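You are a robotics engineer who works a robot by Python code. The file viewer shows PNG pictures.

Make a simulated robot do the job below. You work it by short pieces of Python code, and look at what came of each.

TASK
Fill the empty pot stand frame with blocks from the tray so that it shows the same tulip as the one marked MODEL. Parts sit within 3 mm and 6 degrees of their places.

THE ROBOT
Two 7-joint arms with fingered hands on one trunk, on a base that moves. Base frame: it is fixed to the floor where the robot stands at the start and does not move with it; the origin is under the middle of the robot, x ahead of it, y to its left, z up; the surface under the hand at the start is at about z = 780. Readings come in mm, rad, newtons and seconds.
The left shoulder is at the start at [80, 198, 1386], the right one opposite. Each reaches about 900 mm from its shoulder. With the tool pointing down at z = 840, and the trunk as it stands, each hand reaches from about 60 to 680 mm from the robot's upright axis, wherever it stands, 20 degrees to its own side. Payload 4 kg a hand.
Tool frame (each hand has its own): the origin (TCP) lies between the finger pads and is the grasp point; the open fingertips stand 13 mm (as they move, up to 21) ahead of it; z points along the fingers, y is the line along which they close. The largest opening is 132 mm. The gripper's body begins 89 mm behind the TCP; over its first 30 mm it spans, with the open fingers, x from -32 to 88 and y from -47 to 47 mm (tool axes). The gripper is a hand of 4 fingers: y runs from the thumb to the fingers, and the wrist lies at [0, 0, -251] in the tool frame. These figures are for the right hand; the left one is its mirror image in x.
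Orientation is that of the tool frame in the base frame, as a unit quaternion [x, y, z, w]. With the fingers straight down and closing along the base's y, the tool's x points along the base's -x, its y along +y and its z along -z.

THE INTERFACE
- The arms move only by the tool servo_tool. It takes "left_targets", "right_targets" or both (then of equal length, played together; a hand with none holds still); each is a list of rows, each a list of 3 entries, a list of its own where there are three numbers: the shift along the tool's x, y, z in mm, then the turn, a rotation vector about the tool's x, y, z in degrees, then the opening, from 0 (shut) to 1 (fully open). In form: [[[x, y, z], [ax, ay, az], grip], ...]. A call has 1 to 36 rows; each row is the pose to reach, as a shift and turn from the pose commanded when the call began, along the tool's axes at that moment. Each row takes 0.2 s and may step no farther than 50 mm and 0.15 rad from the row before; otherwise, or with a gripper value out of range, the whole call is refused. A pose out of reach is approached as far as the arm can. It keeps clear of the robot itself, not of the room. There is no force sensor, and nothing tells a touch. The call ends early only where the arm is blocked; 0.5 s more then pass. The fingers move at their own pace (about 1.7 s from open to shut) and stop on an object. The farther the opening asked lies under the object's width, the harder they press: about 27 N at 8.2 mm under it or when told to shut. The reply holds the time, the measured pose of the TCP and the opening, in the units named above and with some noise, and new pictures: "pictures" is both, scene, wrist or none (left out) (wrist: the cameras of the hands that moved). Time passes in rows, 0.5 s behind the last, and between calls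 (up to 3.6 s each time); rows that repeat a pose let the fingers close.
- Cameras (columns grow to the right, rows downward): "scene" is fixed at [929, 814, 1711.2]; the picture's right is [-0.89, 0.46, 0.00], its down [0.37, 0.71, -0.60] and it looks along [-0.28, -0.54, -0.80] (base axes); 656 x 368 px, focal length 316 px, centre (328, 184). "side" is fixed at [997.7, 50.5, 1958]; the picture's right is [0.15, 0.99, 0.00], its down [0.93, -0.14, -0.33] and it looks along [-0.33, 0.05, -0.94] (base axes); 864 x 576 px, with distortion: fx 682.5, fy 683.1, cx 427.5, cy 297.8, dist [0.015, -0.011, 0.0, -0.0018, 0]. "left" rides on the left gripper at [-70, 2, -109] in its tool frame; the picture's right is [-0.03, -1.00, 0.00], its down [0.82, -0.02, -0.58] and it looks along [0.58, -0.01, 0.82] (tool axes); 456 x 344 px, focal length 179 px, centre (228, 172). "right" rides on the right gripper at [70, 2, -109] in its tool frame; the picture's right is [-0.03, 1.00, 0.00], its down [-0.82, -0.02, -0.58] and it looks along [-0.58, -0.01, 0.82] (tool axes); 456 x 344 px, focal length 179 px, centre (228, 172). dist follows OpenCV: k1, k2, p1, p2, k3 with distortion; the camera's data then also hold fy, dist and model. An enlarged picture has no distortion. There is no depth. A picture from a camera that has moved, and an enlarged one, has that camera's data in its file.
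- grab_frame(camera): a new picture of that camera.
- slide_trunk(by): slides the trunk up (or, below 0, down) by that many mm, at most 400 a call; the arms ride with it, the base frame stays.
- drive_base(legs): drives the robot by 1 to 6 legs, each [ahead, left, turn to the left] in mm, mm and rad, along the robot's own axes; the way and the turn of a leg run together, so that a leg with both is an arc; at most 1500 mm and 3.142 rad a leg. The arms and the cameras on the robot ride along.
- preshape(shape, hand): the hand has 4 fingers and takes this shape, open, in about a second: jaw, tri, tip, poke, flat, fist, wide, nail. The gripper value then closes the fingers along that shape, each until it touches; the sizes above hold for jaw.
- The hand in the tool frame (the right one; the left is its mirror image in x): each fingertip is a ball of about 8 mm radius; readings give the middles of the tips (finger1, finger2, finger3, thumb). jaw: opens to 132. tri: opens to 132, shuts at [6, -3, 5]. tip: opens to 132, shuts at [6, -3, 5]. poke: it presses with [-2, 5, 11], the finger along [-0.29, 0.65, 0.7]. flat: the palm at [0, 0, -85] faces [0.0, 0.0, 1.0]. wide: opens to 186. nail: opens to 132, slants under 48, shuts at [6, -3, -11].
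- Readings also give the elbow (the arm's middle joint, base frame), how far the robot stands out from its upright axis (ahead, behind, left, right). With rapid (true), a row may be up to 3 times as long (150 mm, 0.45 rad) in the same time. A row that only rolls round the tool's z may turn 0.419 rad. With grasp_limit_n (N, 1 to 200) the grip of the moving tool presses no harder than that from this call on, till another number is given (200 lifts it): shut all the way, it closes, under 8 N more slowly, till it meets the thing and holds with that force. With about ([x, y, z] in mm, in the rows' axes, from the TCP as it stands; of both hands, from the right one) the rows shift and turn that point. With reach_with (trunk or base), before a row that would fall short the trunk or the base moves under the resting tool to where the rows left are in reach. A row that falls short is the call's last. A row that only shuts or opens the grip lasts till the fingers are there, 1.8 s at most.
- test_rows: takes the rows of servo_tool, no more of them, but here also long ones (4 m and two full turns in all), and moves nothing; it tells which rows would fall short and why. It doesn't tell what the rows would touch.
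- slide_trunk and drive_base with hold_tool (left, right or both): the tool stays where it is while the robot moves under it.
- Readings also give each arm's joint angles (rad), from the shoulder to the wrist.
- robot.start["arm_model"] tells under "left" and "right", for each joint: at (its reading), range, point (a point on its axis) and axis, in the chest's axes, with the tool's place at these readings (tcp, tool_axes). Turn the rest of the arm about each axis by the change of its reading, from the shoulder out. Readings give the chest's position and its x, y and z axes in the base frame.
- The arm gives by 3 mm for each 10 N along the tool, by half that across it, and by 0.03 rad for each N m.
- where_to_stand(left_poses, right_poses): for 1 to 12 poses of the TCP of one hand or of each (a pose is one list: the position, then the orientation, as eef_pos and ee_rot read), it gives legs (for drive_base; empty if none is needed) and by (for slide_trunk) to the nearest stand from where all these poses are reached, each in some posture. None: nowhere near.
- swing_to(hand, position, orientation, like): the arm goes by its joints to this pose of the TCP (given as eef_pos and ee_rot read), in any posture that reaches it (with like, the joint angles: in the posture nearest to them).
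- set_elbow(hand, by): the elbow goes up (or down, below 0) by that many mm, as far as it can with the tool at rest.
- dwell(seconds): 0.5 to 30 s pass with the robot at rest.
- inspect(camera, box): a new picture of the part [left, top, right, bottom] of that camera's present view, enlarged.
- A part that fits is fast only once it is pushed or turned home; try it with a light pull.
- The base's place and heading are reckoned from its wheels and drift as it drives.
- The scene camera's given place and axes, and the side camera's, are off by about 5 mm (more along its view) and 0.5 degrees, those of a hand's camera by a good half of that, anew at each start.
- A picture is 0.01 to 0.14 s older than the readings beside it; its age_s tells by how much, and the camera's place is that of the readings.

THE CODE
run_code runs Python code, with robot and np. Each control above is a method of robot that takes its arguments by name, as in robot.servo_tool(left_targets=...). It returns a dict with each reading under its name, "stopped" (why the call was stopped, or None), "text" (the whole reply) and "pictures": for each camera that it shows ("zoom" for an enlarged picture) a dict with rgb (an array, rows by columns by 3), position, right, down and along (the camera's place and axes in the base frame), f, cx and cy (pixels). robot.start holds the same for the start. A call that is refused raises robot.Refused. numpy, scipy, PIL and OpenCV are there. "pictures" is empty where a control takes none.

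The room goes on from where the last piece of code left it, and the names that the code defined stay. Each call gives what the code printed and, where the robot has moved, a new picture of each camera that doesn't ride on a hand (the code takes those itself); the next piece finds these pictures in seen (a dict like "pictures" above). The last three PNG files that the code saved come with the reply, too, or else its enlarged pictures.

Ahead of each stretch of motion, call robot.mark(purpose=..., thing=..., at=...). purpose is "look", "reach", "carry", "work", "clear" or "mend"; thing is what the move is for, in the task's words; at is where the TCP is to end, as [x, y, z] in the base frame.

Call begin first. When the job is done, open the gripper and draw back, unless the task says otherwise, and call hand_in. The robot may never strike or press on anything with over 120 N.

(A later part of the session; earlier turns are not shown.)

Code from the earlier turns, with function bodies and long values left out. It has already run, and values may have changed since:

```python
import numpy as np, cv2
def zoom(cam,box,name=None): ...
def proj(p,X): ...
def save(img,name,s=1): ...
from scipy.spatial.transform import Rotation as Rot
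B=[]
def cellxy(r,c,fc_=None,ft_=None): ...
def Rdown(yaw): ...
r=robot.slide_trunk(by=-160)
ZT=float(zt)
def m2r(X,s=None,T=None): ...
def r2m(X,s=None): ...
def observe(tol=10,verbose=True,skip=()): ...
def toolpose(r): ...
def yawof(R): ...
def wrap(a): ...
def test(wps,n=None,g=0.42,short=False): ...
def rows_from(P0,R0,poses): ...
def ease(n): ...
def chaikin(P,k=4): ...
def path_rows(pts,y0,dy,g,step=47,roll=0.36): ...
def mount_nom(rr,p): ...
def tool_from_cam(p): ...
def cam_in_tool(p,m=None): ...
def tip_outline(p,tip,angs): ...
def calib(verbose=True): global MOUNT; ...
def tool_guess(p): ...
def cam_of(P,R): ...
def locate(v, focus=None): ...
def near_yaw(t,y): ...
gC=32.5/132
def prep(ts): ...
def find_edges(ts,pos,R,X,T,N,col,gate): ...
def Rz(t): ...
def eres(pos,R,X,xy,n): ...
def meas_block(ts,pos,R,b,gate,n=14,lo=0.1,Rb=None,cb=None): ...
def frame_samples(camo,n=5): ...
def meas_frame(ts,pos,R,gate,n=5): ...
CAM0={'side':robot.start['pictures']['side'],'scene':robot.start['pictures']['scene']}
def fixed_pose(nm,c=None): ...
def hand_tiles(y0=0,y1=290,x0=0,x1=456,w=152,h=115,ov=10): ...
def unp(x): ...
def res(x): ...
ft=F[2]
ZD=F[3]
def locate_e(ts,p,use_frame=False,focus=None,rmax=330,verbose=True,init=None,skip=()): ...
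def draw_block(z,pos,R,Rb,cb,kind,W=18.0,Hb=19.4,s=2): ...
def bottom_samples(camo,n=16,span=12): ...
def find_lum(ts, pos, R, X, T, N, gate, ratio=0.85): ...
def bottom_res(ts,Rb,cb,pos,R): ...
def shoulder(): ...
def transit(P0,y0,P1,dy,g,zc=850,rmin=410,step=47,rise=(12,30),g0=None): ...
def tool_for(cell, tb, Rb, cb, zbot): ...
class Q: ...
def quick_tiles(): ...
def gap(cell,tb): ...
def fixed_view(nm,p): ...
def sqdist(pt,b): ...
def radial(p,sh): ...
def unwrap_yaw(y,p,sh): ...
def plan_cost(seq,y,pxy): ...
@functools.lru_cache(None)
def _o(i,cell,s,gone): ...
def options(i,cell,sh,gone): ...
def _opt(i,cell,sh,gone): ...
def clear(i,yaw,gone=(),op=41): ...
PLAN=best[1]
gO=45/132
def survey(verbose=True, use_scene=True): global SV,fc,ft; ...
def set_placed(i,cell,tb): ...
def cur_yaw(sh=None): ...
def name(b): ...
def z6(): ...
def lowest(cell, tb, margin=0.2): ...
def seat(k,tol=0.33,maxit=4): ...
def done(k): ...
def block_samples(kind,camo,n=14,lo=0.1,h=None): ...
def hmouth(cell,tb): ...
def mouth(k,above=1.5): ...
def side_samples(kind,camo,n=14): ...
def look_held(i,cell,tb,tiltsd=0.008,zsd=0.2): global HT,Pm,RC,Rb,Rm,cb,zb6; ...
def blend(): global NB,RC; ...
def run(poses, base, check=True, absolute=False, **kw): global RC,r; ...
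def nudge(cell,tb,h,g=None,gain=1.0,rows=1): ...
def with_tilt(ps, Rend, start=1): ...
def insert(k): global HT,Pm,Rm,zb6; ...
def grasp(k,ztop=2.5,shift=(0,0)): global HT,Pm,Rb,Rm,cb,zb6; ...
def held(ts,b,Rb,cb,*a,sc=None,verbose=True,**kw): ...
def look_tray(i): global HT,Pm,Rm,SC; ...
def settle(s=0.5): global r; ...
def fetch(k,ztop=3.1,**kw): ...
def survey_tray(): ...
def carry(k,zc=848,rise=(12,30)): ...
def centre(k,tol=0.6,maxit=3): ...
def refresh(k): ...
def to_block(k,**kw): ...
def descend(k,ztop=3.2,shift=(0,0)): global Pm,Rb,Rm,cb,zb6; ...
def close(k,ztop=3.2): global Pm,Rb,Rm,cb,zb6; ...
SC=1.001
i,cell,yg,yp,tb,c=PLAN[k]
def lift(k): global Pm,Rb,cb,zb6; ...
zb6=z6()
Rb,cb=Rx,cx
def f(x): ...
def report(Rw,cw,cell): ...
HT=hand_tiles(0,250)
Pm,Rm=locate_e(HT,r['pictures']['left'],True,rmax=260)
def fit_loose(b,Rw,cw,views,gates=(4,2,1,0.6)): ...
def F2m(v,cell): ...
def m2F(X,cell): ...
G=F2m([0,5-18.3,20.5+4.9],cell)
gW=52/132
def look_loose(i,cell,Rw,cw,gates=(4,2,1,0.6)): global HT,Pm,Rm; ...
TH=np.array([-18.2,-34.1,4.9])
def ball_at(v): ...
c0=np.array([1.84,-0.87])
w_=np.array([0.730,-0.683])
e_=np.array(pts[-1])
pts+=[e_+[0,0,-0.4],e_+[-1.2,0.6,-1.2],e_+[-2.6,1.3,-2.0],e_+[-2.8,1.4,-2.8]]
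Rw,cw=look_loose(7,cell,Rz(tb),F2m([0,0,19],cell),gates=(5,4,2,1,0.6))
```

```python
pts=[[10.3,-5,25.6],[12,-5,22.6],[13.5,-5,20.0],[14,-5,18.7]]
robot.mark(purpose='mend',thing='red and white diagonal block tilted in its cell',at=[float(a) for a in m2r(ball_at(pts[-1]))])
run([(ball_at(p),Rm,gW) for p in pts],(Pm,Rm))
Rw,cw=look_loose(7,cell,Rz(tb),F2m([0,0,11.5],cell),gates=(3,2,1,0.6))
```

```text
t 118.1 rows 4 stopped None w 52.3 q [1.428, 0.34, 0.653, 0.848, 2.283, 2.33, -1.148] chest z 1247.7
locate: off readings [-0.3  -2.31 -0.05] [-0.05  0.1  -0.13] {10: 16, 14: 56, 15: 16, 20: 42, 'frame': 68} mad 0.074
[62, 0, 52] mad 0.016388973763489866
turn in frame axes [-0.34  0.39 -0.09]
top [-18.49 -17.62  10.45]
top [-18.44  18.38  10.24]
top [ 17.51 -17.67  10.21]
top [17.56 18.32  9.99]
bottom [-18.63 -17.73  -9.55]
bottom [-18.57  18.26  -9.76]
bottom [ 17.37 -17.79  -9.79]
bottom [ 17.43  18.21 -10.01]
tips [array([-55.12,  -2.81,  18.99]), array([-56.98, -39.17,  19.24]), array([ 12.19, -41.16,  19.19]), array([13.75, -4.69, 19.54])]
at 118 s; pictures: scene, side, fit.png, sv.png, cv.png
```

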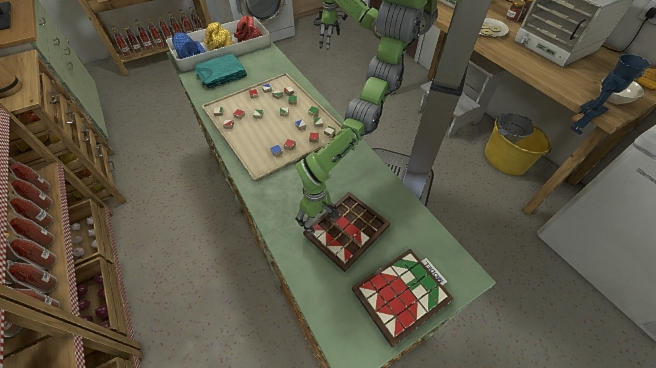

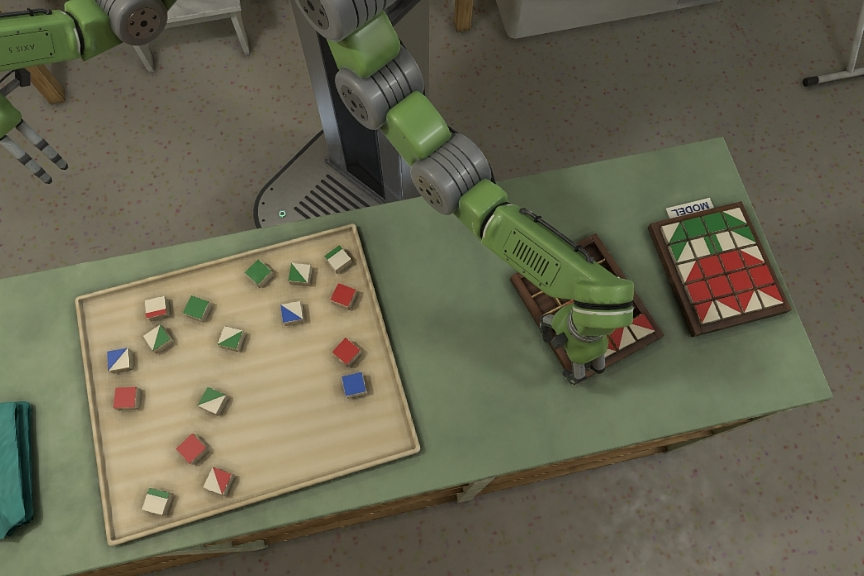

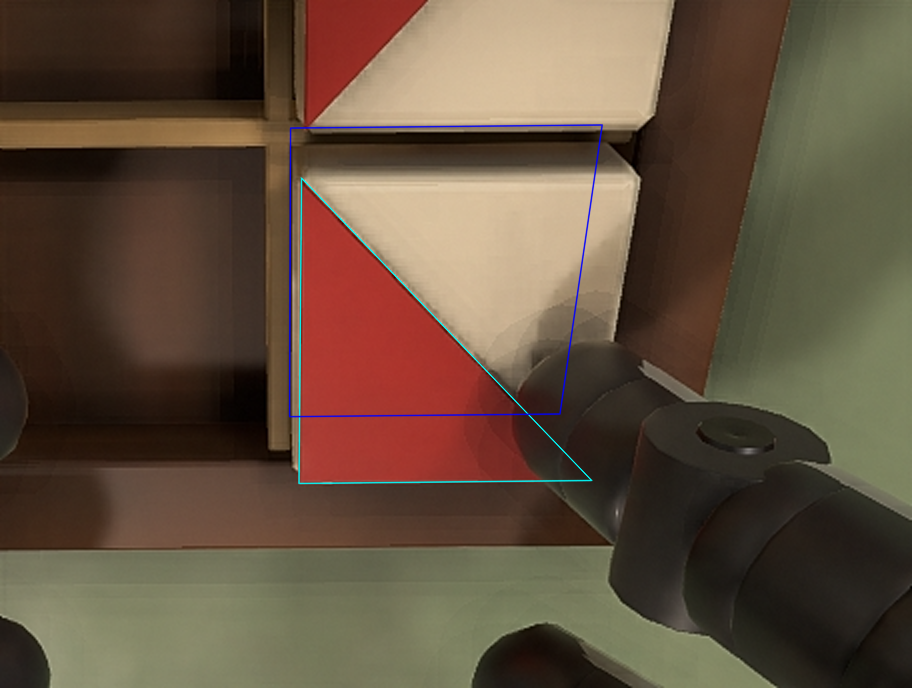

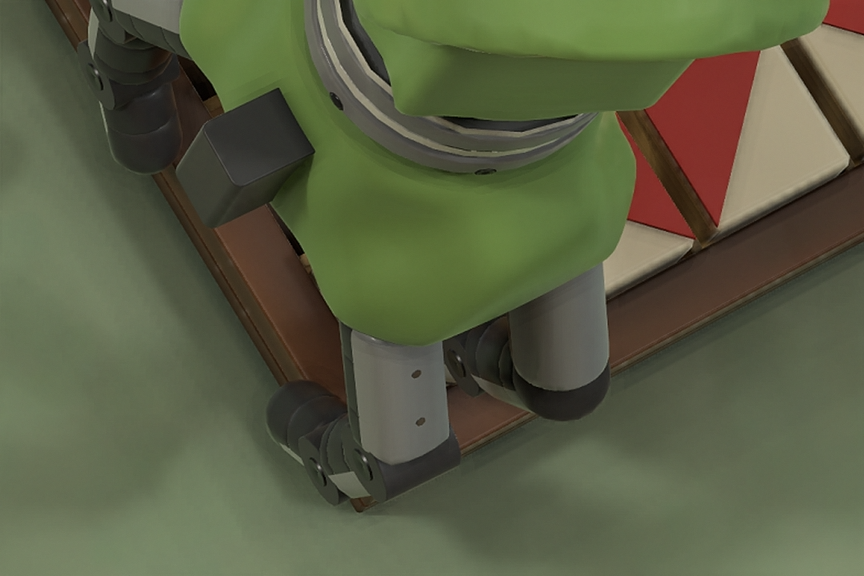

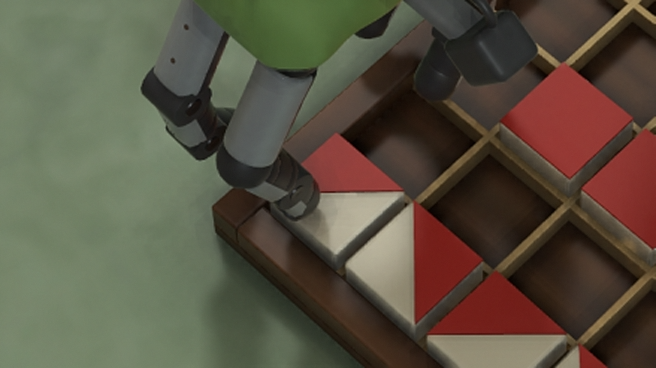

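```python
def to_block(k,release=True,op=None,zh=825,zc=845,rmin=410):
    global gO
    refresh(k);i,cell_,yg,yp,tb_,c=PLAN[k];b=B[i];gO=(op or (45 if c>4 else 42))/132
    y0=cur_yaw();P1=np.r_[b['c'],zh]
    if release:
        robot.mark(purpose='clear',thing='block set in the pot stand frame',at=[float(a) for a in m2r(Pm+[0,0,30])])
        run([(Pm,Rm,gO)],(Pm,Rm))
    robot.mark(purpose='reach',thing=name(b)+' in the tray',at=[float(a) for a in m2r([*b['c'],807])])
    ps=with_tilt(transit(Pm,y0,P1,yg-y0,gO,zc=zc,rise=(14,32),rmin=rmin),Rdown(yg))
    run(ps+[ps[-1]],(Pm,Rm),absolute=True);look_tray(i)
def look_tray(i):
    global Pm,Rm,HT,SC
    HT=hand_tiles();Pm,Rm=locate_e(HT,r['pictures']['left'],False,focus=i);blend()
    b=B[i];cx=Rm.T@(np.r_[b['c'],b['z']]-Pm);print('   block',i,'in tool',cx,'yaw off',round(np.degrees(wrap(4*(b['t']-yawof(Rm)))/4),2),'tool lean',np.degrees(Rm[:2,2]))
    Rx,c2=held(HT,b,Rm.T@Rz(b['t']),cx,tiltsd=0.002,verbose=False,sc=1,bottom=False);print('   its own fit differs by',c2-cx,np.degrees(Rot.from_matrix(Rx@(Rm.T@Rz(b['t'])).T).as_rotvec()))
    SC=1+0.6*np.clip(cx[2]-c2[2],-0.3,0.6)/(cx[2]+109)
def descend(k,ztop=2.6,shift=(0,0)):
    global Pm,Rm,Rb,cb,zb6
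    i,cell_,yg,yp,tb_,c=PLAN[k];b=B[i];Rg=Rz(wrap(yg-yawof(Rm)))@Rm;G=np.r_[b['c'],b['z']]-Rg@np.array([-shift[0],-shift[1],ztop])
    run([(np.r_[G[:2],Pm[2]+(G[2]-Pm[2])*u],Rg,gO) for u in (0.35,0.85,1.0,1.0)],(Pm,Rm))
    zb6=z6();Rb,cb=held(zb6,b,Rg.T@Rz(b['t']),np.array([-shift[0],-shift[1],ztop]),tiltsd=0.002,zsd=0.8,bottom=False)
    Rm=Rz(b['t'])@Rb.T;Pm=np.r_[b['c'],b['z']]-Rm@cb
def close(k,ztop=2.6):
    global Pm,Rm,Rb,cb,zb6
    i=PLAN[k][0];b=B[i];e=cb-[0,0,ztop];ps=[];G=Pm.copy()
    if abs(e[0])>0.7 or abs(e[1])>1.2 or e[2]>0.6 or e[2]<-1.2: G=Pm+Rm@(e*[0.9,0.8,0.8]);ps=[(G,Rm,gO)]
    run(ps+[(G,Rm,gC)],(Pm,Rm));b['where']='hand';Pm=G
    zb6=z6();Rb,cb=held(zb6,b,Rb,np.array([0,0,ztop-0.8]))
    return abs(cb[0])<1.4 and abs(cb[1])<1.5 and 0<cb[2]<2.8 and np.degrees(np.linalg.norm(Rb[:2,2]))<2.5
done(5);k=6;to_block(k,release=False);survey(False);descend(k);ok=close(k);print(ok)
save(zoom('left',[165,105,305,210]),'blk',1.5);save(SV['side'][1],'sv')
```

```text
t 122.8 rows 18 stopped None w 45.1 q [0.113, -0.077, 0.846, 1.225, 2.049, 2.632, -0.761] chest z 1247.1
locate: off readings [-1.2  -0.18  0.42] [-0.05 -0.02  0.03] {0: 36, 1: 56, 2: 10, 3: 56, 4: 25, 8: 42, 9: 29, 11: 36, 16: 40, 18: 21} mad 0.143
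   actual minus commanded turn [-0.07 -0.27 -0.05]
   block 11 in tool [ 2.09 -1.6  17.5 ] yaw off 0.05 tool lean [ 0.27 -0.07]
   its own fit differs by [ 0.55 -0.11  1.13] [-0.   -0.01  0.08]
frame moved [ 0.   -0.06] 0.01 n 154
  placed 7 (4, 0) off [-0.38  0.4 ] yaw 0.04 height -0.16 tilt [-1.01  1.22] [42, 42]
  placed 20 (4, 1) off [-0.07 -0.38] yaw -0.07 height -0.05 tilt [-0.72  0.82] [42, 42]
t 123.7 rows 4 stopped None w 45.1 q [0.112, -0.051, 0.775, 1.244, 2.101, 2.567, -0.707] chest z 1247.1
held top [0.91 0.56 3.79] bottom [ 0.92  0.66 24.43] lean [-0.03 -0.28] n 71 0 0 mad 0.022 bot/side res [0 0]
t 125.2 rows 2 stopped None w 34.5 q [0.108, -0.045, 0.768, 1.243, 2.105, 2.564, -0.7] chest z 1247.1
held top [-0.97 -0.18  1.81] bottom [-1.07 -0.08 22.45] lean [ 0.28 -0.28] n 69 16 0 mad 0.016 bot/side res [-0.  0.]
True
at 125 s; pictures: scene, side, blk.png, sv.png
```

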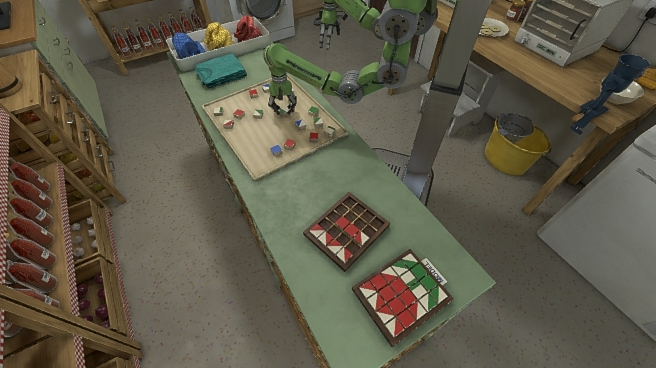

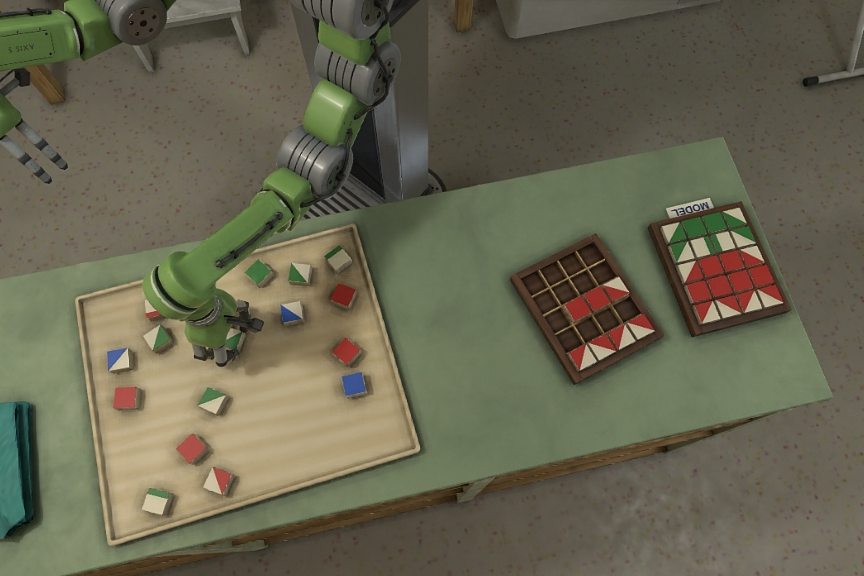

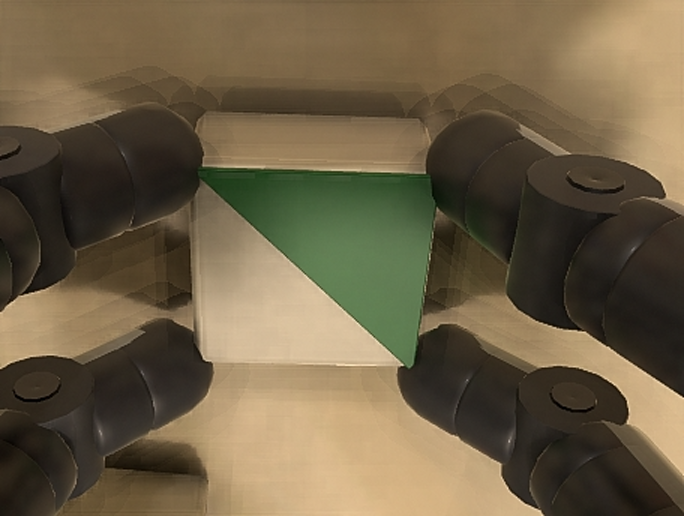

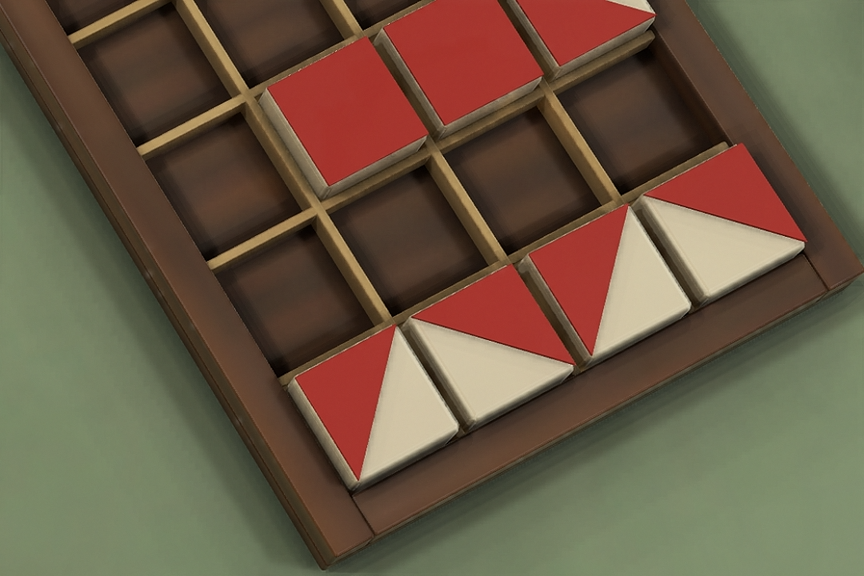

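```python
EO={'R':0,'G':0,'B':0}
def meas_block(ts,pos,R,b,gate,n=14,lo=0.1,Rb=None,cb=None):
    Rb=Rz(b['t']) if Rb is None else Rb;cb=np.array([*b['c'],b['z']]) if cb is None else cb
    X,T,N=block_samples(b['kind'],Rb.T@(pos-cb),n,lo)
    if pos[2]<1300: X=X+EO[b['col']]*N
    I,xy,nn=find_edges(ts,pos,R,X@Rb.T+cb,T@Rb.T,N@Rb.T,b['col'],gate)
    return X[I],N[I],xy,nn
B[11]['where']='tray'
for EO['G'] in (0,-0.06,-0.12):
    print(EO);Ph,Rh=locate_e(HT,HT[0],False)
    for j in (11,16,1):
        cx=Rh.T@(np.r_[B[j]['c'],ZT]-Ph);R0_=Rh.T@Rz(B[j]['t'])
        for bt,tsd in ((True,0.05),(False,0.002)):
            Rx,c2=held(HT,B[j],R0_,cx,tiltsd=tsd,sc=1,bottom=bt,verbose=False);print('  ',j,bt,c2-cx,np.degrees(Rot.from_matrix(Rx@R0_.T).as_rotvec()))
B[11]['where']='hand'
```

```text
{'R': 0, 'G': 0, 'B': 0}
locate: off readings [-1.18 -0.2   0.41] [-0.04 -0.01  0.02] {0: 36, 1: 56, 2: 10, 3: 56, 4: 25, 8: 42, 9: 30, 11: 36, 16: 40, 18: 21} mad 0.147
   11 True [ 0.4  -0.12  0.88] [-0.4  -0.41  0.23]
   11 False [ 0.56 -0.13  1.14] [-0.   -0.01  0.08]
   16 True [ 0.64 -0.98  1.08] [-0.32 -0.72 -0.21]
   16 False [ 1.07 -1.72  1.91] [-0.02 -0.02  0.04]
   1 True [1.3 0.3 1. ] [ 0.02 -0.49  0.02]
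   1 False [1.7  0.39 1.34] [-0.   -0.11  0.  ]
{'R': 0, 'G': -0.06, 'B': 0}
locate: off readings [-1.19 -0.2   0.41] [-0.04 -0.01  0.02] {0: 36, 1: 56, 2: 10, 3: 56, 4: 25, 8: 42, 9: 30, 11: 36, 16: 40, 18: 21} mad 0.114
   11 True [ 0.14 -0.07  0.34] [-0.35 -0.16  0.19]
   11 False [ 0.22 -0.06  0.48] [-0.   -0.01  0.08]
   16 True [ 0.49 -0.77  0.81] [-0.14 -0.44 -0.09]
   16 False [ 0.7  -1.15  1.24] [-0.02 -0.01  0.05]
   1 True [0.96 0.23 0.71] [-0.01 -0.46  0.05]
   1 False [1.2  0.29 0.93] [-0.   -0.11  0.  ]
{'R': 0, 'G': -0.12, 'B': 0}
locate: off readings [-1.2 -0.2  0.4] [-0.04 -0.01  0.01] {0: 36, 1: 56, 2: 10, 3: 56, 4: 25, 8: 42, 9: 30, 11: 36, 16: 40, 18: 21} mad 0.084
   11 True [-0.12 -0.01 -0.21] [-0.27  0.09  0.14]
   11 False [-0.14  0.   -0.2 ] [-0.   -0.01  0.07]
   16 True [ 0.34 -0.57  0.54] [ 0.04 -0.17  0.02]
   16 False [ 0.33 -0.57  0.56] [-0.01 -0.01  0.06]
   1 True [0.63 0.16 0.42] [-0.09 -0.42  0.08]
   1 False [0.7  0.19 0.52] [-0.   -0.11  0.01]
at 125 s; pictures: none, as the robot has not moved
```

```python
def meas_block(ts,pos,R,b,gate,n=14,lo=0.1,Rb=None,cb=None):
    Rb=Rz(b['t']) if Rb is None else Rb;cb=np.array([*b['c'],b['z']]) if cb is None else cb
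    X,T,N=block_samples(b['kind'],Rb.T@(pos-cb),n,lo)
    I,xy,nn=find_edges(ts,pos,R,X@Rb.T+cb,T@Rb.T,N@Rb.T,b['col'],gate)
    if pos[2]<1300 and b['col']=='G': xy=xy+nn*0.42/ts[0]['f']
    return X[I],N[I],xy,nn
SC=1.001;Rb,cb=held(zb6,B[11],Rb,cb)
def sane(): return abs(cb[0])<2.6 and abs(cb[1])<1.6 and -0.5<cb[2]<3.6 and np.degrees(np.linalg.norm(Rb[:2,2]))<3
def centre(k,tol=0.65,maxit=3):
    i,cell,yg,yp,tb,c=PLAN[k];hm=hmouth(cell,tb);e,ey,h=gap(cell,tb)
    for it in range(maxit+1):
        if not sane() or np.abs(e).max()>3 or abs(ey)>0.04: print('ODD');return False
        if np.abs(e).max()+18*abs(ey)<tol and h<hm+2.6: return True
        if it==maxit: break
        ps=nudge(cell,tb,max(min(h,hm+1.0),hm+0.6),gain=0.85);run(ps+ps,(Pm,Rm));e,ey,h=look_held(i,cell,tb)
    print('NOT CENTRED');return False
def place(k,**kw):
    carry(k,**kw)
    if not sane(): print('ODD');return False
    mouth(k);return centre(k) and insert(k)
ok=place(k);print(ok)
save(zoom('left',[165,105,305,210]),'blk',1.5)
```

```text
held top [-1.25 -0.14  1.23] bottom [-1.26 -0.04 21.87] lean [ 0.01 -0.29] n 68 16 0 mad 0.014 bot/side res [0. 0.]
t 129.0 rows 18 stopped None w 34.5 q [1.564, -0.3, 1.124, 1.154, 2.094, 2.59, -1.428] chest z 1246.8
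locate: off readings [-0.31 -1.67 -0.89] [-0.02 -0.13  0.03] {7: 42, 14: 56, 15: 37, 20: 25, 'frame': 72} mad 0.052
   actual minus commanded turn [-0.06 -0.3   0.16]
held top [-1.6  -0.25  1.18] bottom [-1.57 -0.12 21.82] lean [-0.08 -0.37] n 72 16 0 mad 0.017 bot/side res [0. 0.]
>> cell (0, 0) off a,b [ 0.29 -2.42] yaw -0.16 underside over dividers 14.86 lean [-0.18  0.25]
   lowest -6.14 going to 4.1
t 129.9 rows 4 stopped None w 34.5 q [1.569, -0.283, 1.077, 1.166, 2.124, 2.55, -1.4] chest z 1246.8
locate: off readings [-0.22 -1.31 -1.3 ] [ 0.   -0.1   0.01] {7: 42, 14: 56, 15: 39, 20: 20, 'frame': 63} mad 0.064
   actual minus commanded turn [ 0.14 -0.19  0.13]
held top [-1.6  -0.25  1.18] bottom [-1.59 -0.14 21.82] lean [-0.03 -0.31] n 72 16 0 mad 0.015 bot/side res [-0.  0.]
>> cell (0, 0) off a,b [0.49 0.45] yaw -0.18 underside over dividers 4.05 lean [-0.23 -0.01]
>> cell (0, 0) off a,b [0.49 0.45] yaw -0.18 underside over dividers 4.05 lean [-0.23 -0.01]
>> cell (0, 0) off a,b [0.49 0.45] yaw -0.18 underside over dividers 4.05 lean [-0.23 -0.01]
t 131.4 rows 3 stopped None w 34.5 q [1.569, -0.279, 1.037, 1.187, 2.154, 2.512, -1.372] chest z 1246.8
locate: off readings [ 0.8  -2.39 -0.69] [ 0.08 -0.02  0.03] {7: 42, 14: 56, 15: 37, 20: 11, 'frame': 54} mad 0.061
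held top [-1.56 -0.27  1.26] bottom [-1.55 -0.18 21.9 ] lean [-0.03 -0.26] n 72 0 0 mad 0.016 bot/side res [0 0]
>> cell (0, 0) off a,b [-0.17  0.  ] yaw -0.19 underside over dividers -5.64 lean [-0.28 -0.04]
   slip [ 0.04 -0.02  0.08] wanted -6.18 got -5.64
True
at 131 s; pictures: scene, side, blk.png
```

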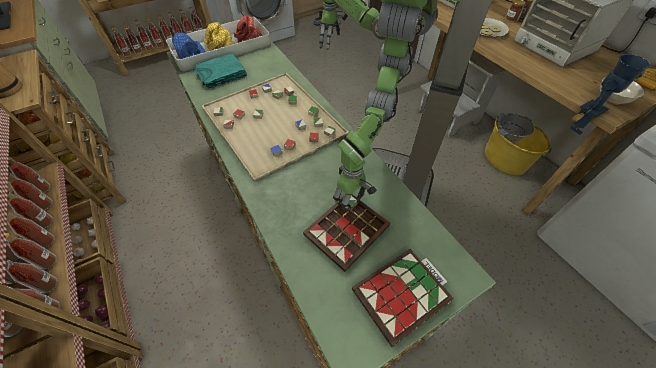

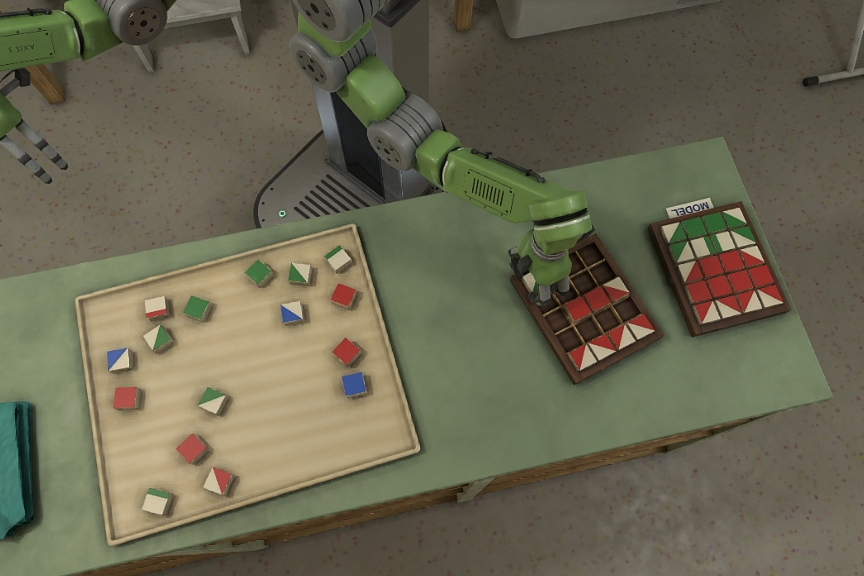

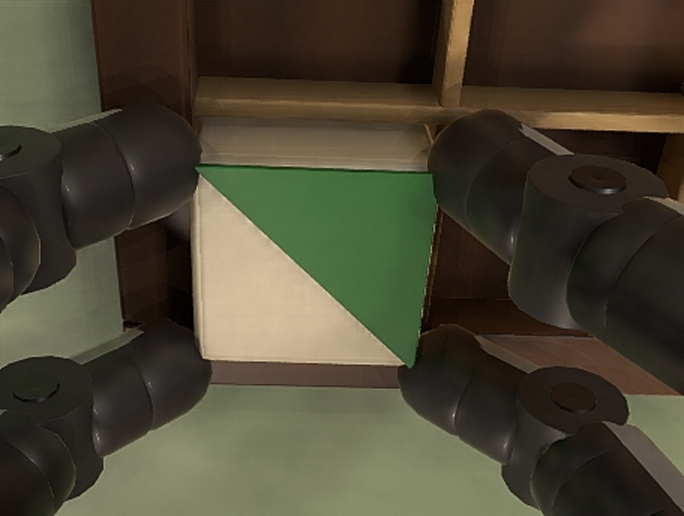

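```python
def carry(k,zc=848,rise=(12,30),rmin=410):
    i,cell,yg,yp,tb,c=PLAN[k];b=B[i]
    Pt,Rt=tool_for(cell,tb,Rb,cb,813);Pt=Pt+Rz(ft)@np.array([0,1.5,0.7]);y0=cur_yaw();y1=yp+wrap(yawof(Rt)-yp)
    robot.mark(purpose='carry',thing=name(b)+' to its cell in the pot stand frame',at=[float(a) for a in m2r([*Pt[:2],815])])
    ps=with_tilt(transit(Pm,y0,Pt,y1-y0,gC,zc=zc,rise=rise,rmin=rmin),Rt)
    run(ps+[ps[-1]],(Pm,Rm),absolute=True);look_held(i,cell,tb,0.02,0.5)
def pick(k,**kw):
    done(k-1);to_block(k,**kw);survey(False);descend(k);return close(k)
k=7;ok=pick(k,op=43) and place(k);print(ok)
save(zoom('left',[165,105,305,210]),'blk',1.5);save(SV['side'][0],'sv')
```

```text
t 132.6 rows 1 stopped None w 41.4 q [1.569, -0.279, 1.037, 1.185, 2.152, 2.513, -1.372] chest z 1246.8
t 137.4 rows 20 stopped None w 44.0 q [-0.091, 0.04, 0.602, 1.419, 1.859, 2.847, 0.728] chest z 1247.3
locate: off readings [-1.98 -0.83 -1.03] [-0.23 -0.04 -0.09] {0: 19, 1: 53, 3: 23, 4: 20, 8: 42, 13: 56, 16: 17} mad 0.083
   actual minus commanded turn [-0.14 -0.04 -0.07]
   block 1 in tool [ 1.76  0.12 18.95] yaw off 0.07 tool lean [ 0.04 -0.14]
   its own fit differs by [0.09 0.02 0.19] [ 0.01 -0.01 -0.57]
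frame moved [-0.01 -0.06] 0.01 n 141
  placed 11 (0, 0) off [-0.54  0.33] yaw -0.39 height -0.44 tilt [ 0.88 -0.48] [42, 42]
t 138.4 rows 4 stopped None w 44.0 q [-0.089, 0.091, 0.475, 1.471, 1.944, 2.754, 0.81] chest z 1247.3
held top [0.2  0.75 3.41] bottom [ 0.17  0.71 24.05] lean [0.08 0.1 ] n 92 0 0 mad 0.036 bot/side res [0 0]
t 139.9 rows 2 stopped None w 34.4 q [-0.089, 0.089, 0.475, 1.471, 1.944, 2.754, 0.81] chest z 1247.3
held top [-0.21  0.16  2.26] bottom [-0.21  0.34 22.9 ] lean [-0.01 -0.5 ] n 93 16 0 mad 0.037 bot/side res [-0.02  0.  ]
t 144.9 rows 21 stopped None w 34.6 q [1.656, -0.284, 1.244, 0.96, 2.194, 2.457, -1.428] chest z 1247.7
locate: off readings [ 0.12 -1.12 -1.13] [-0.02  0.02  0.05] {7: 36, 10: 42, 11: 16, 14: 33, 15: 56, 19: 6, 20: 42, 21: 40, 'frame': 83} mad 0.058
   actual minus commanded turn [0.22 0.   0.02]
held top [-0.24  0.04  2.14] bottom [-0.3   0.08 22.78] lean [ 0.19 -0.11] n 82 16 0 mad 0.025 bot/side res [0.02 0.  ]
>> cell (0, 1) off a,b [ 0.56 -0.4 ] yaw -0.12 underside over dividers 16.33 lean [-0.45 -0.41]
   lowest -2.37 going to 4.1
t 145.8 rows 4 stopped None w 34.6 q [1.658, -0.278, 1.201, 0.974, 2.224, 2.417, -1.401] chest z 1247.7
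locate: off readings [-0.58 -2.22 -0.54] [ 0.08 -0.17  0.12] {7: 42, 10: 26, 11: 23, 14: 29, 15: 56, 20: 42, 21: 38, 'frame': 73} mad 0.057
   actual minus commanded turn [ 0.21 -0.01  0.05]
held top [-0.24  0.04  2.11] bottom [-0.32  0.08 22.75] lean [ 0.23 -0.12] n 73 16 0 mad 0.023 bot/side res [0. 0.]
>> cell (0, 1) off a,b [-0.01 -0.18] yaw -0.13 underside over dividers 4.47 lean [-0.46 -0.45]
>> cell (0, 1) off a,b [-0.01 -0.18] yaw -0.13 underside over dividers 4.47 lean [-0.46 -0.45]
>> cell (0, 1) off a,b [-0.01 -0.18] yaw -0.13 underside over dividers 4.47 lean [-0.46 -0.45]
t 146.7 rows 3 stopped None w 34.6 q [1.658, -0.276, 1.178, 0.983, 2.238, 2.396, -1.384] chest z 1247.7
locate: off readings [-0.91 -2.81  0.05] [ 0.06 -0.17  0.04] {7: 42, 10: 19, 11: 23, 14: 29, 15: 56, 20: 37, 21: 38, 'frame': 73} mad 0.062
held top [-0.22  0.04  2.13] bottom [-0.29  0.08 22.77] lean [ 0.18 -0.13] n 71 0 0 mad 0.019 bot/side res [0 0]
>> cell (0, 1) off a,b [-0.43 -0.51] yaw -0.12 underside over dividers -1.75 lean [-0.43 -0.43]
   slip [0.01 0.   0.01] wanted -2.32 got -1.75
True
at 147 s; pictures: scene, side, blk.png, sv.png
```

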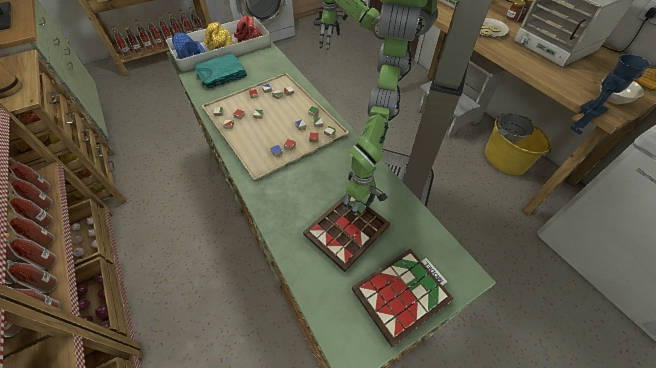

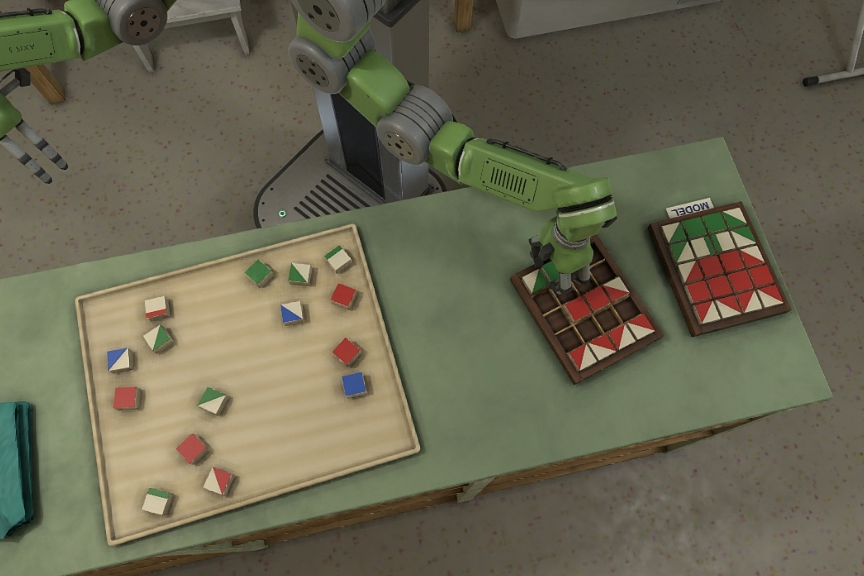

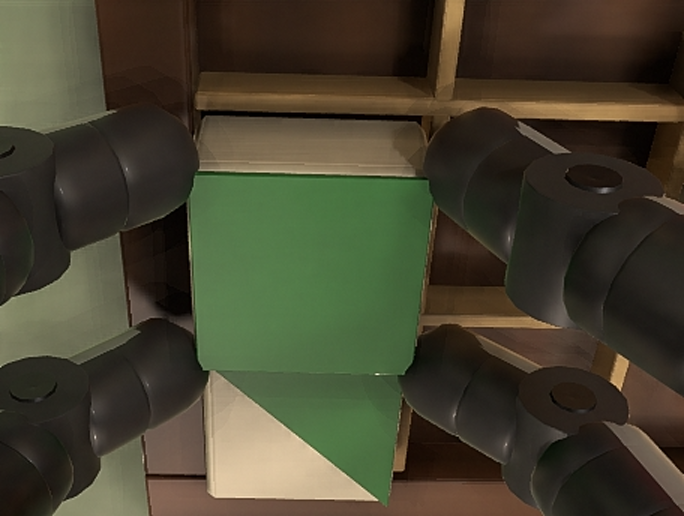

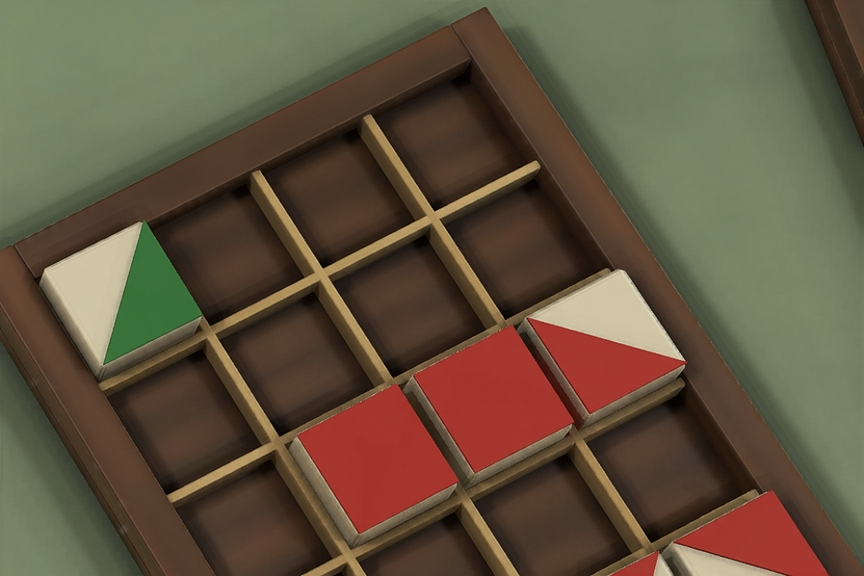

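```python
k=8;ok=pick(k) and place(k);print(ok)
save(zoom('left',[165,105,305,210]),'blk',1.5);save(SV['side'][0],'sv')
```

```text
t 148.2 rows 1 stopped None w 44.2 q [1.658, -0.276, 1.178, 0.983, 2.238, 2.396, -1.384] chest z 1247.7
t 152.4 rows 19 stopped None w 44.2 q [-0.01, -0.534, 0.962, 1.639, 1.838, 2.864, 0.234] chest z 1247.8
locate: off readings [-0.32  0.42 -0.82] [-0.02 -0.28  0.05] {0: 36, 2: 42, 3: 56, 4: 6, 5: 21, 8: 42} mad 0.07
   actual minus commanded turn [ 0.13 -0.4  -0.07]
   block 3 in tool [ 1.81 -0.29 19.12] yaw off 0.07 tool lean [0.4  0.13]
   its own fit differs by [-0.09 -0.   -0.18] [ 0.   -0.03  0.14]
frame moved [-0.01 -0.07] 0.01 n 127
  placed 1 (0, 1) off [-0.07  0.2 ] yaw -0.09 height -0.14 tilt [-0.18 -0.46] [56, 56]
t 153.3 rows 4 stopped None w 44.2 q [-0.005, -0.471, 0.829, 1.691, 1.895, 2.803, 0.288] chest z 1247.8
held top [0.66 0.72 3.42] bottom [ 0.61  0.86 24.06] lean [ 0.14 -0.39] n 96 0 0 mad 0.018 bot/side res [0 0]
t 155.1 rows 2 stopped None w 35.0 q [-0.005, -0.464, 0.822, 1.691, 1.901, 2.798, 0.291] chest z 1247.8
held top [-0.64 -0.07  2.09] bottom [-0.66  0.06 22.73] lean [ 0.07 -0.39] n 96 16 0 mad 0.017 bot/side res [0. 0.]
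t 160.4 rows 20 stopped None w 33.5 q [1.74, -0.19, 1.208, 0.88, 2.222, 2.423, -1.494] chest z 1247.7
locate: off readings [ 0.02 -2.26 -0.24] [-0.03 -0.11  0.08] {1: 25, 10: 42, 11: 42, 14: 11, 15: 35, 19: 28, 20: 39, 21: 42, 'frame': 63} mad 0.064
   actual minus commanded turn [ 0.16 -0.11  0.02]
held top [-1.13 -0.16  1.64] bottom [-1.26 -0.05 22.28] lean [ 0.39 -0.3 ] n 71 16 0 mad 0.021 bot/side res [0. 0.]
>> cell (0, 2) off a,b [0.57 0.13] yaw -0.61 underside over dividers 16.21 lean [-0.24 -0.42]
   lowest -2.55 going to 4.1
t 161.7 rows 4 stopped None w 33.2 q [1.738, -0.185, 1.166, 0.897, 2.25, 2.384, -1.457] chest z 1247.7
locate: off readings [ 0.77 -1.6  -0.97] [-0.04 -0.03  0.04] {1: 29, 7: 12, 10: 42, 11: 42, 14: 9, 15: 31, 19: 19, 20: 42, 21: 42, 'frame': 56} mad 0.062
   actual minus commanded turn [ 0.16 -0.04 -0.12]
held top [-1.18 -0.39  1.58] bottom [-1.17 -0.3  22.22] lean [-0.02 -0.24] n 72 16 0 mad 0.027 bot/side res [0.01 0.  ]
>> cell (0, 2) off a,b [ 0.38 -0.4 ] yaw -0.32 underside over dividers 3.93 lean [-0.25 -0.06]
>> cell (0, 2) off a,b [ 0.38 -0.4 ] yaw -0.32 underside over dividers 3.93 lean [-0.25 -0.06]
>> cell (0, 2) off a,b [ 0.38 -0.4 ] yaw -0.32 underside over dividers 3.93 lean [-0.25 -0.06]
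t 162.8 rows 3 stopped None w 34.2 q [1.738, -0.182, 1.143, 0.904, 2.262, 2.365, -1.435] chest z 1247.7
locate: off readings [ 0.3  -1.73  0.05] [ 0.09 -0.08  0.04] {1: 32, 7: 14, 10: 42, 11: 41, 14: 6, 15: 28, 19: 14, 20: 42, 21: 42, 'frame': 58} mad 0.078
held top [-1.45 -0.1   1.34] bottom [-1.4  -0.07 21.98] lean [-0.13 -0.09] n 72 0 0 mad 0.02 bot/side res [0 0]
>> cell (0, 2) off a,b [-0.1  -0.73] yaw 0.23 underside over dividers -1.99 lean [-0.17 -0.11]
   slip [-0.27  0.29 -0.23] wanted -2.58 got -1.99
True
at 163 s; pictures: scene, side, blk.png, sv.png
```

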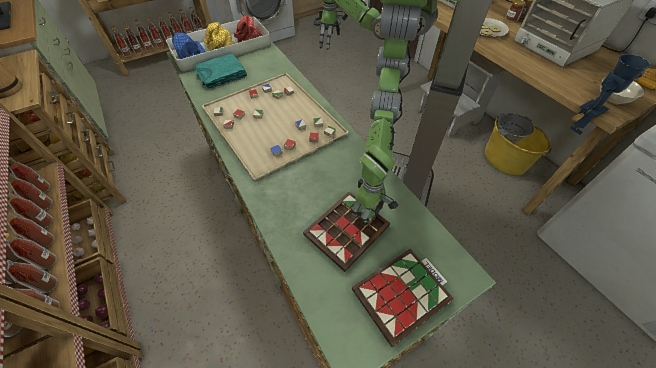

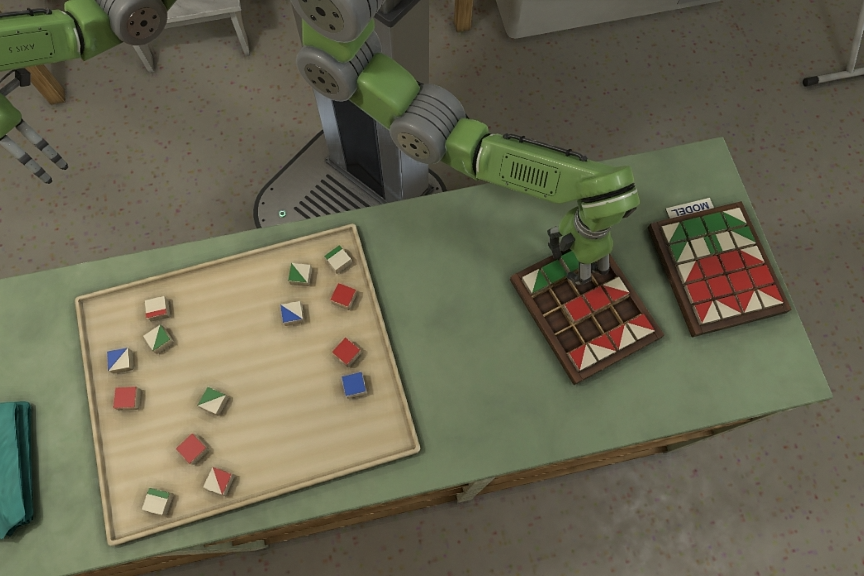

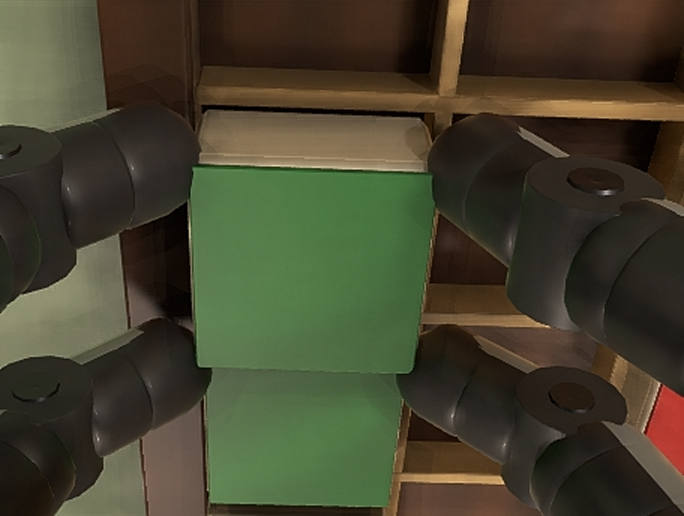

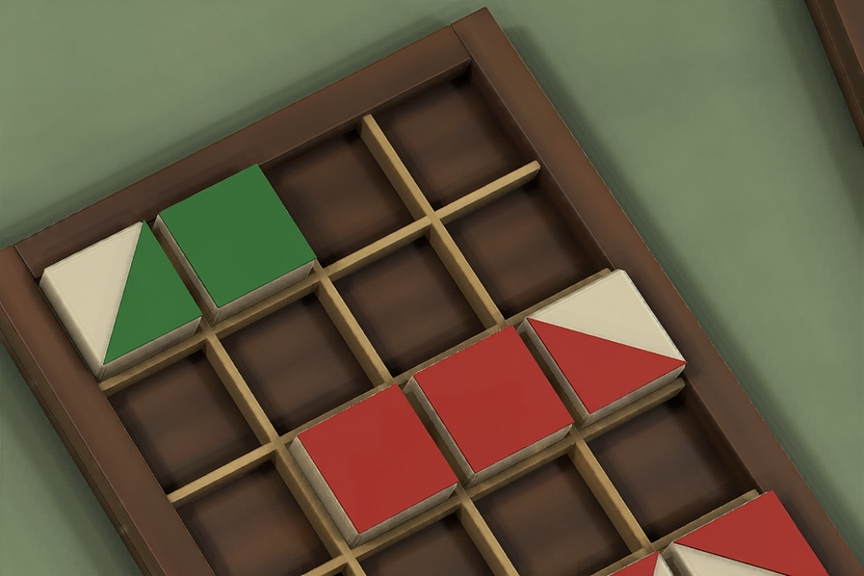

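```python
k=9;ok=pick(k,op=41.5);save(zoom('left',[140,90,320,226]),'pick',1.5)
ok=ok and place(k);print(ok)
save(zoom('left',[165,105,305,210]),'blk',1.5);save(SV['side'][0],'sv')
```

```text
t 164.0 rows 1 stopped None w 41.1 q [1.738, -0.182, 1.143, 0.904, 2.262, 2.365, -1.435] chest z 1247.7
t 169.5 rows 22 stopped None w 41.9 q [-0.098, 0.538, 0.063, 1.403, 2.033, 2.651, 1.892] chest z 1248.1
locate: off readings [-1.8  -0.42 -0.33] [-0.06 -0.19  0.06] {0: 36, 4: 42, 8: 42, 9: 36, 16: 42, 18: 56} mad 0.103
   actual minus commanded turn [-0.37 -0.23  0.03]
   block 8 in tool [-0.36  3.06 20.31] yaw off -0.03 tool lean [ 0.23 -0.37]
   its own fit differs by [0.24 0.02 0.35] [-0.02 -0.    0.03]
frame moved [-0.02 -0.06] 0.01 n 113
  placed 3 (0, 2) off [-0.21  0.12] yaw 0.17 height -0.11 tilt [-0.13 -0.49] [56, 56]
t 170.5 rows 4 stopped None w 41.9 q [-0.099, 0.557, 0.01, 1.384, 2.131, 2.531, 1.993] chest z 1248.1
held top [-0.04  0.2   2.9 ] bottom [-0.05  0.05 23.53] lean [0.03 0.44] n 69 0 0 mad 0.026 bot/side res [0 0]
t 171.6 rows 1 stopped None w 33.8 q [-0.099, 0.557, 0.012, 1.384, 2.131, 2.532, 1.993] chest z 1248.1
held top [-0.38  0.29  2.08] bottom [-0.37  0.18 22.72] lean [-0.02  0.29] n 70 16 0 mad 0.027 bot/side res [-0.  0.]
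t 177.1 rows 23 stopped None w 34.1 q [1.806, -0.08, 1.166, 0.78, 2.244, 2.375, -1.52] chest z 1246.6
locate: off readings [ 0.94 -2.31 -1.7 ] [-0.12 -0.18 -0.03] {1: 56, 3: 27, 10: 39, 11: 42, 14: 10, 15: 10, 19: 42, 20: 17, 21: 22, 'frame': 43} mad 0.071
   actual minus commanded turn [ 0.16 -0.08  0.1 ]
held top [-0.49  0.08  2.08] bottom [-0.52 -0.01 22.72] lean [0.09 0.24] n 48 16 0 mad 0.015 bot/side res [0. 0.]
>> cell (0, 3) off a,b [ 0.32 -1.12] yaw 0.07 underside over dividers 14.32 lean [-0.08 -0.24]
   lowest -2.67 going to 4.1
t 178.0 rows 4 stopped None w 34.1 q [1.81, -0.07, 1.129, 0.785, 2.267, 2.342, -1.499] chest z 1246.6
locate: off readings [ 0.72 -2.39  0.53] [-0.03 -0.16  0.04] {1: 55, 3: 31, 10: 42, 11: 42, 14: 10, 15: 9, 19: 41, 20: 20, 21: 20, 'frame': 45} mad 0.07
   actual minus commanded turn [ 0.17 -0.04  0.13]
held top [-0.51  0.07  2.08] bottom [-0.55 -0.02 22.72] lean [0.1  0.24] n 48 16 0 mad 0.016 bot/side res [-0.  0.]
>> cell (0, 3) off a,b [ 0.41 -0.17] yaw 0.07 underside over dividers 5.41 lean [-0.05 -0.28]
>> cell (0, 3) off a,b [ 0.41 -0.17] yaw 0.07 underside over dividers 5.41 lean [-0.05 -0.28]
t 178.5 rows 2 stopped None w 34.1 q [1.81, -0.072, 1.126, 0.789, 2.272, 2.337, -1.496] chest z 1246.6
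locate: off readings [ 1.01 -1.54  0.86] [-0.02 -0.23  0.05] {1: 55, 3: 32, 10: 42, 11: 39, 14: 10, 15: 8, 19: 41, 20: 20, 21: 18, 'frame': 50} mad 0.081
   actual minus commanded turn [ 0.18 -0.08  0.12]
held top [-0.49  0.08  2.08] bottom [-0.53 -0.01 22.71] lean [0.11 0.25] n 48 16 0 mad 0.013 bot/side res [0. 0.]
>> cell (0, 3) off a,b [0.27 0.17] yaw 0.1 underside over dividers 4.02 lean [-0.11 -0.3 ]
>> cell (0, 3) off a,b [0.27 0.17] yaw 0.1 underside over dividers 4.02 lean [-0.11 -0.3 ]
t 179.5 rows 3 stopped None w 34.1 q [1.81, -0.07, 1.108, 0.796, 2.285, 2.32, -1.484] chest z 1246.6
locate: off readings [-0.1  -1.25  0.07] [-0.05 -0.13  0.01] {1: 55, 3: 33, 10: 42, 11: 29, 14: 11, 15: 5, 19: 34, 20: 22, 21: 17, 'frame': 51} mad 0.079
held top [-0.49  0.09  2.07] bottom [-0.53 -0.01 22.71] lean [0.12 0.27] n 48 0 0 mad 0.015 bot/side res [0 0]
>> cell (0, 3) off a,b [0.03 0.05] yaw 0.06 underside over dividers -2.75 lean [-0.08 -0.29]
   slip [ 0.    0.01 -0.  ] wanted -2.67 got -2.75
True
at 180 s; pictures: scene, side, pick.png, blk.png, sv.png
```

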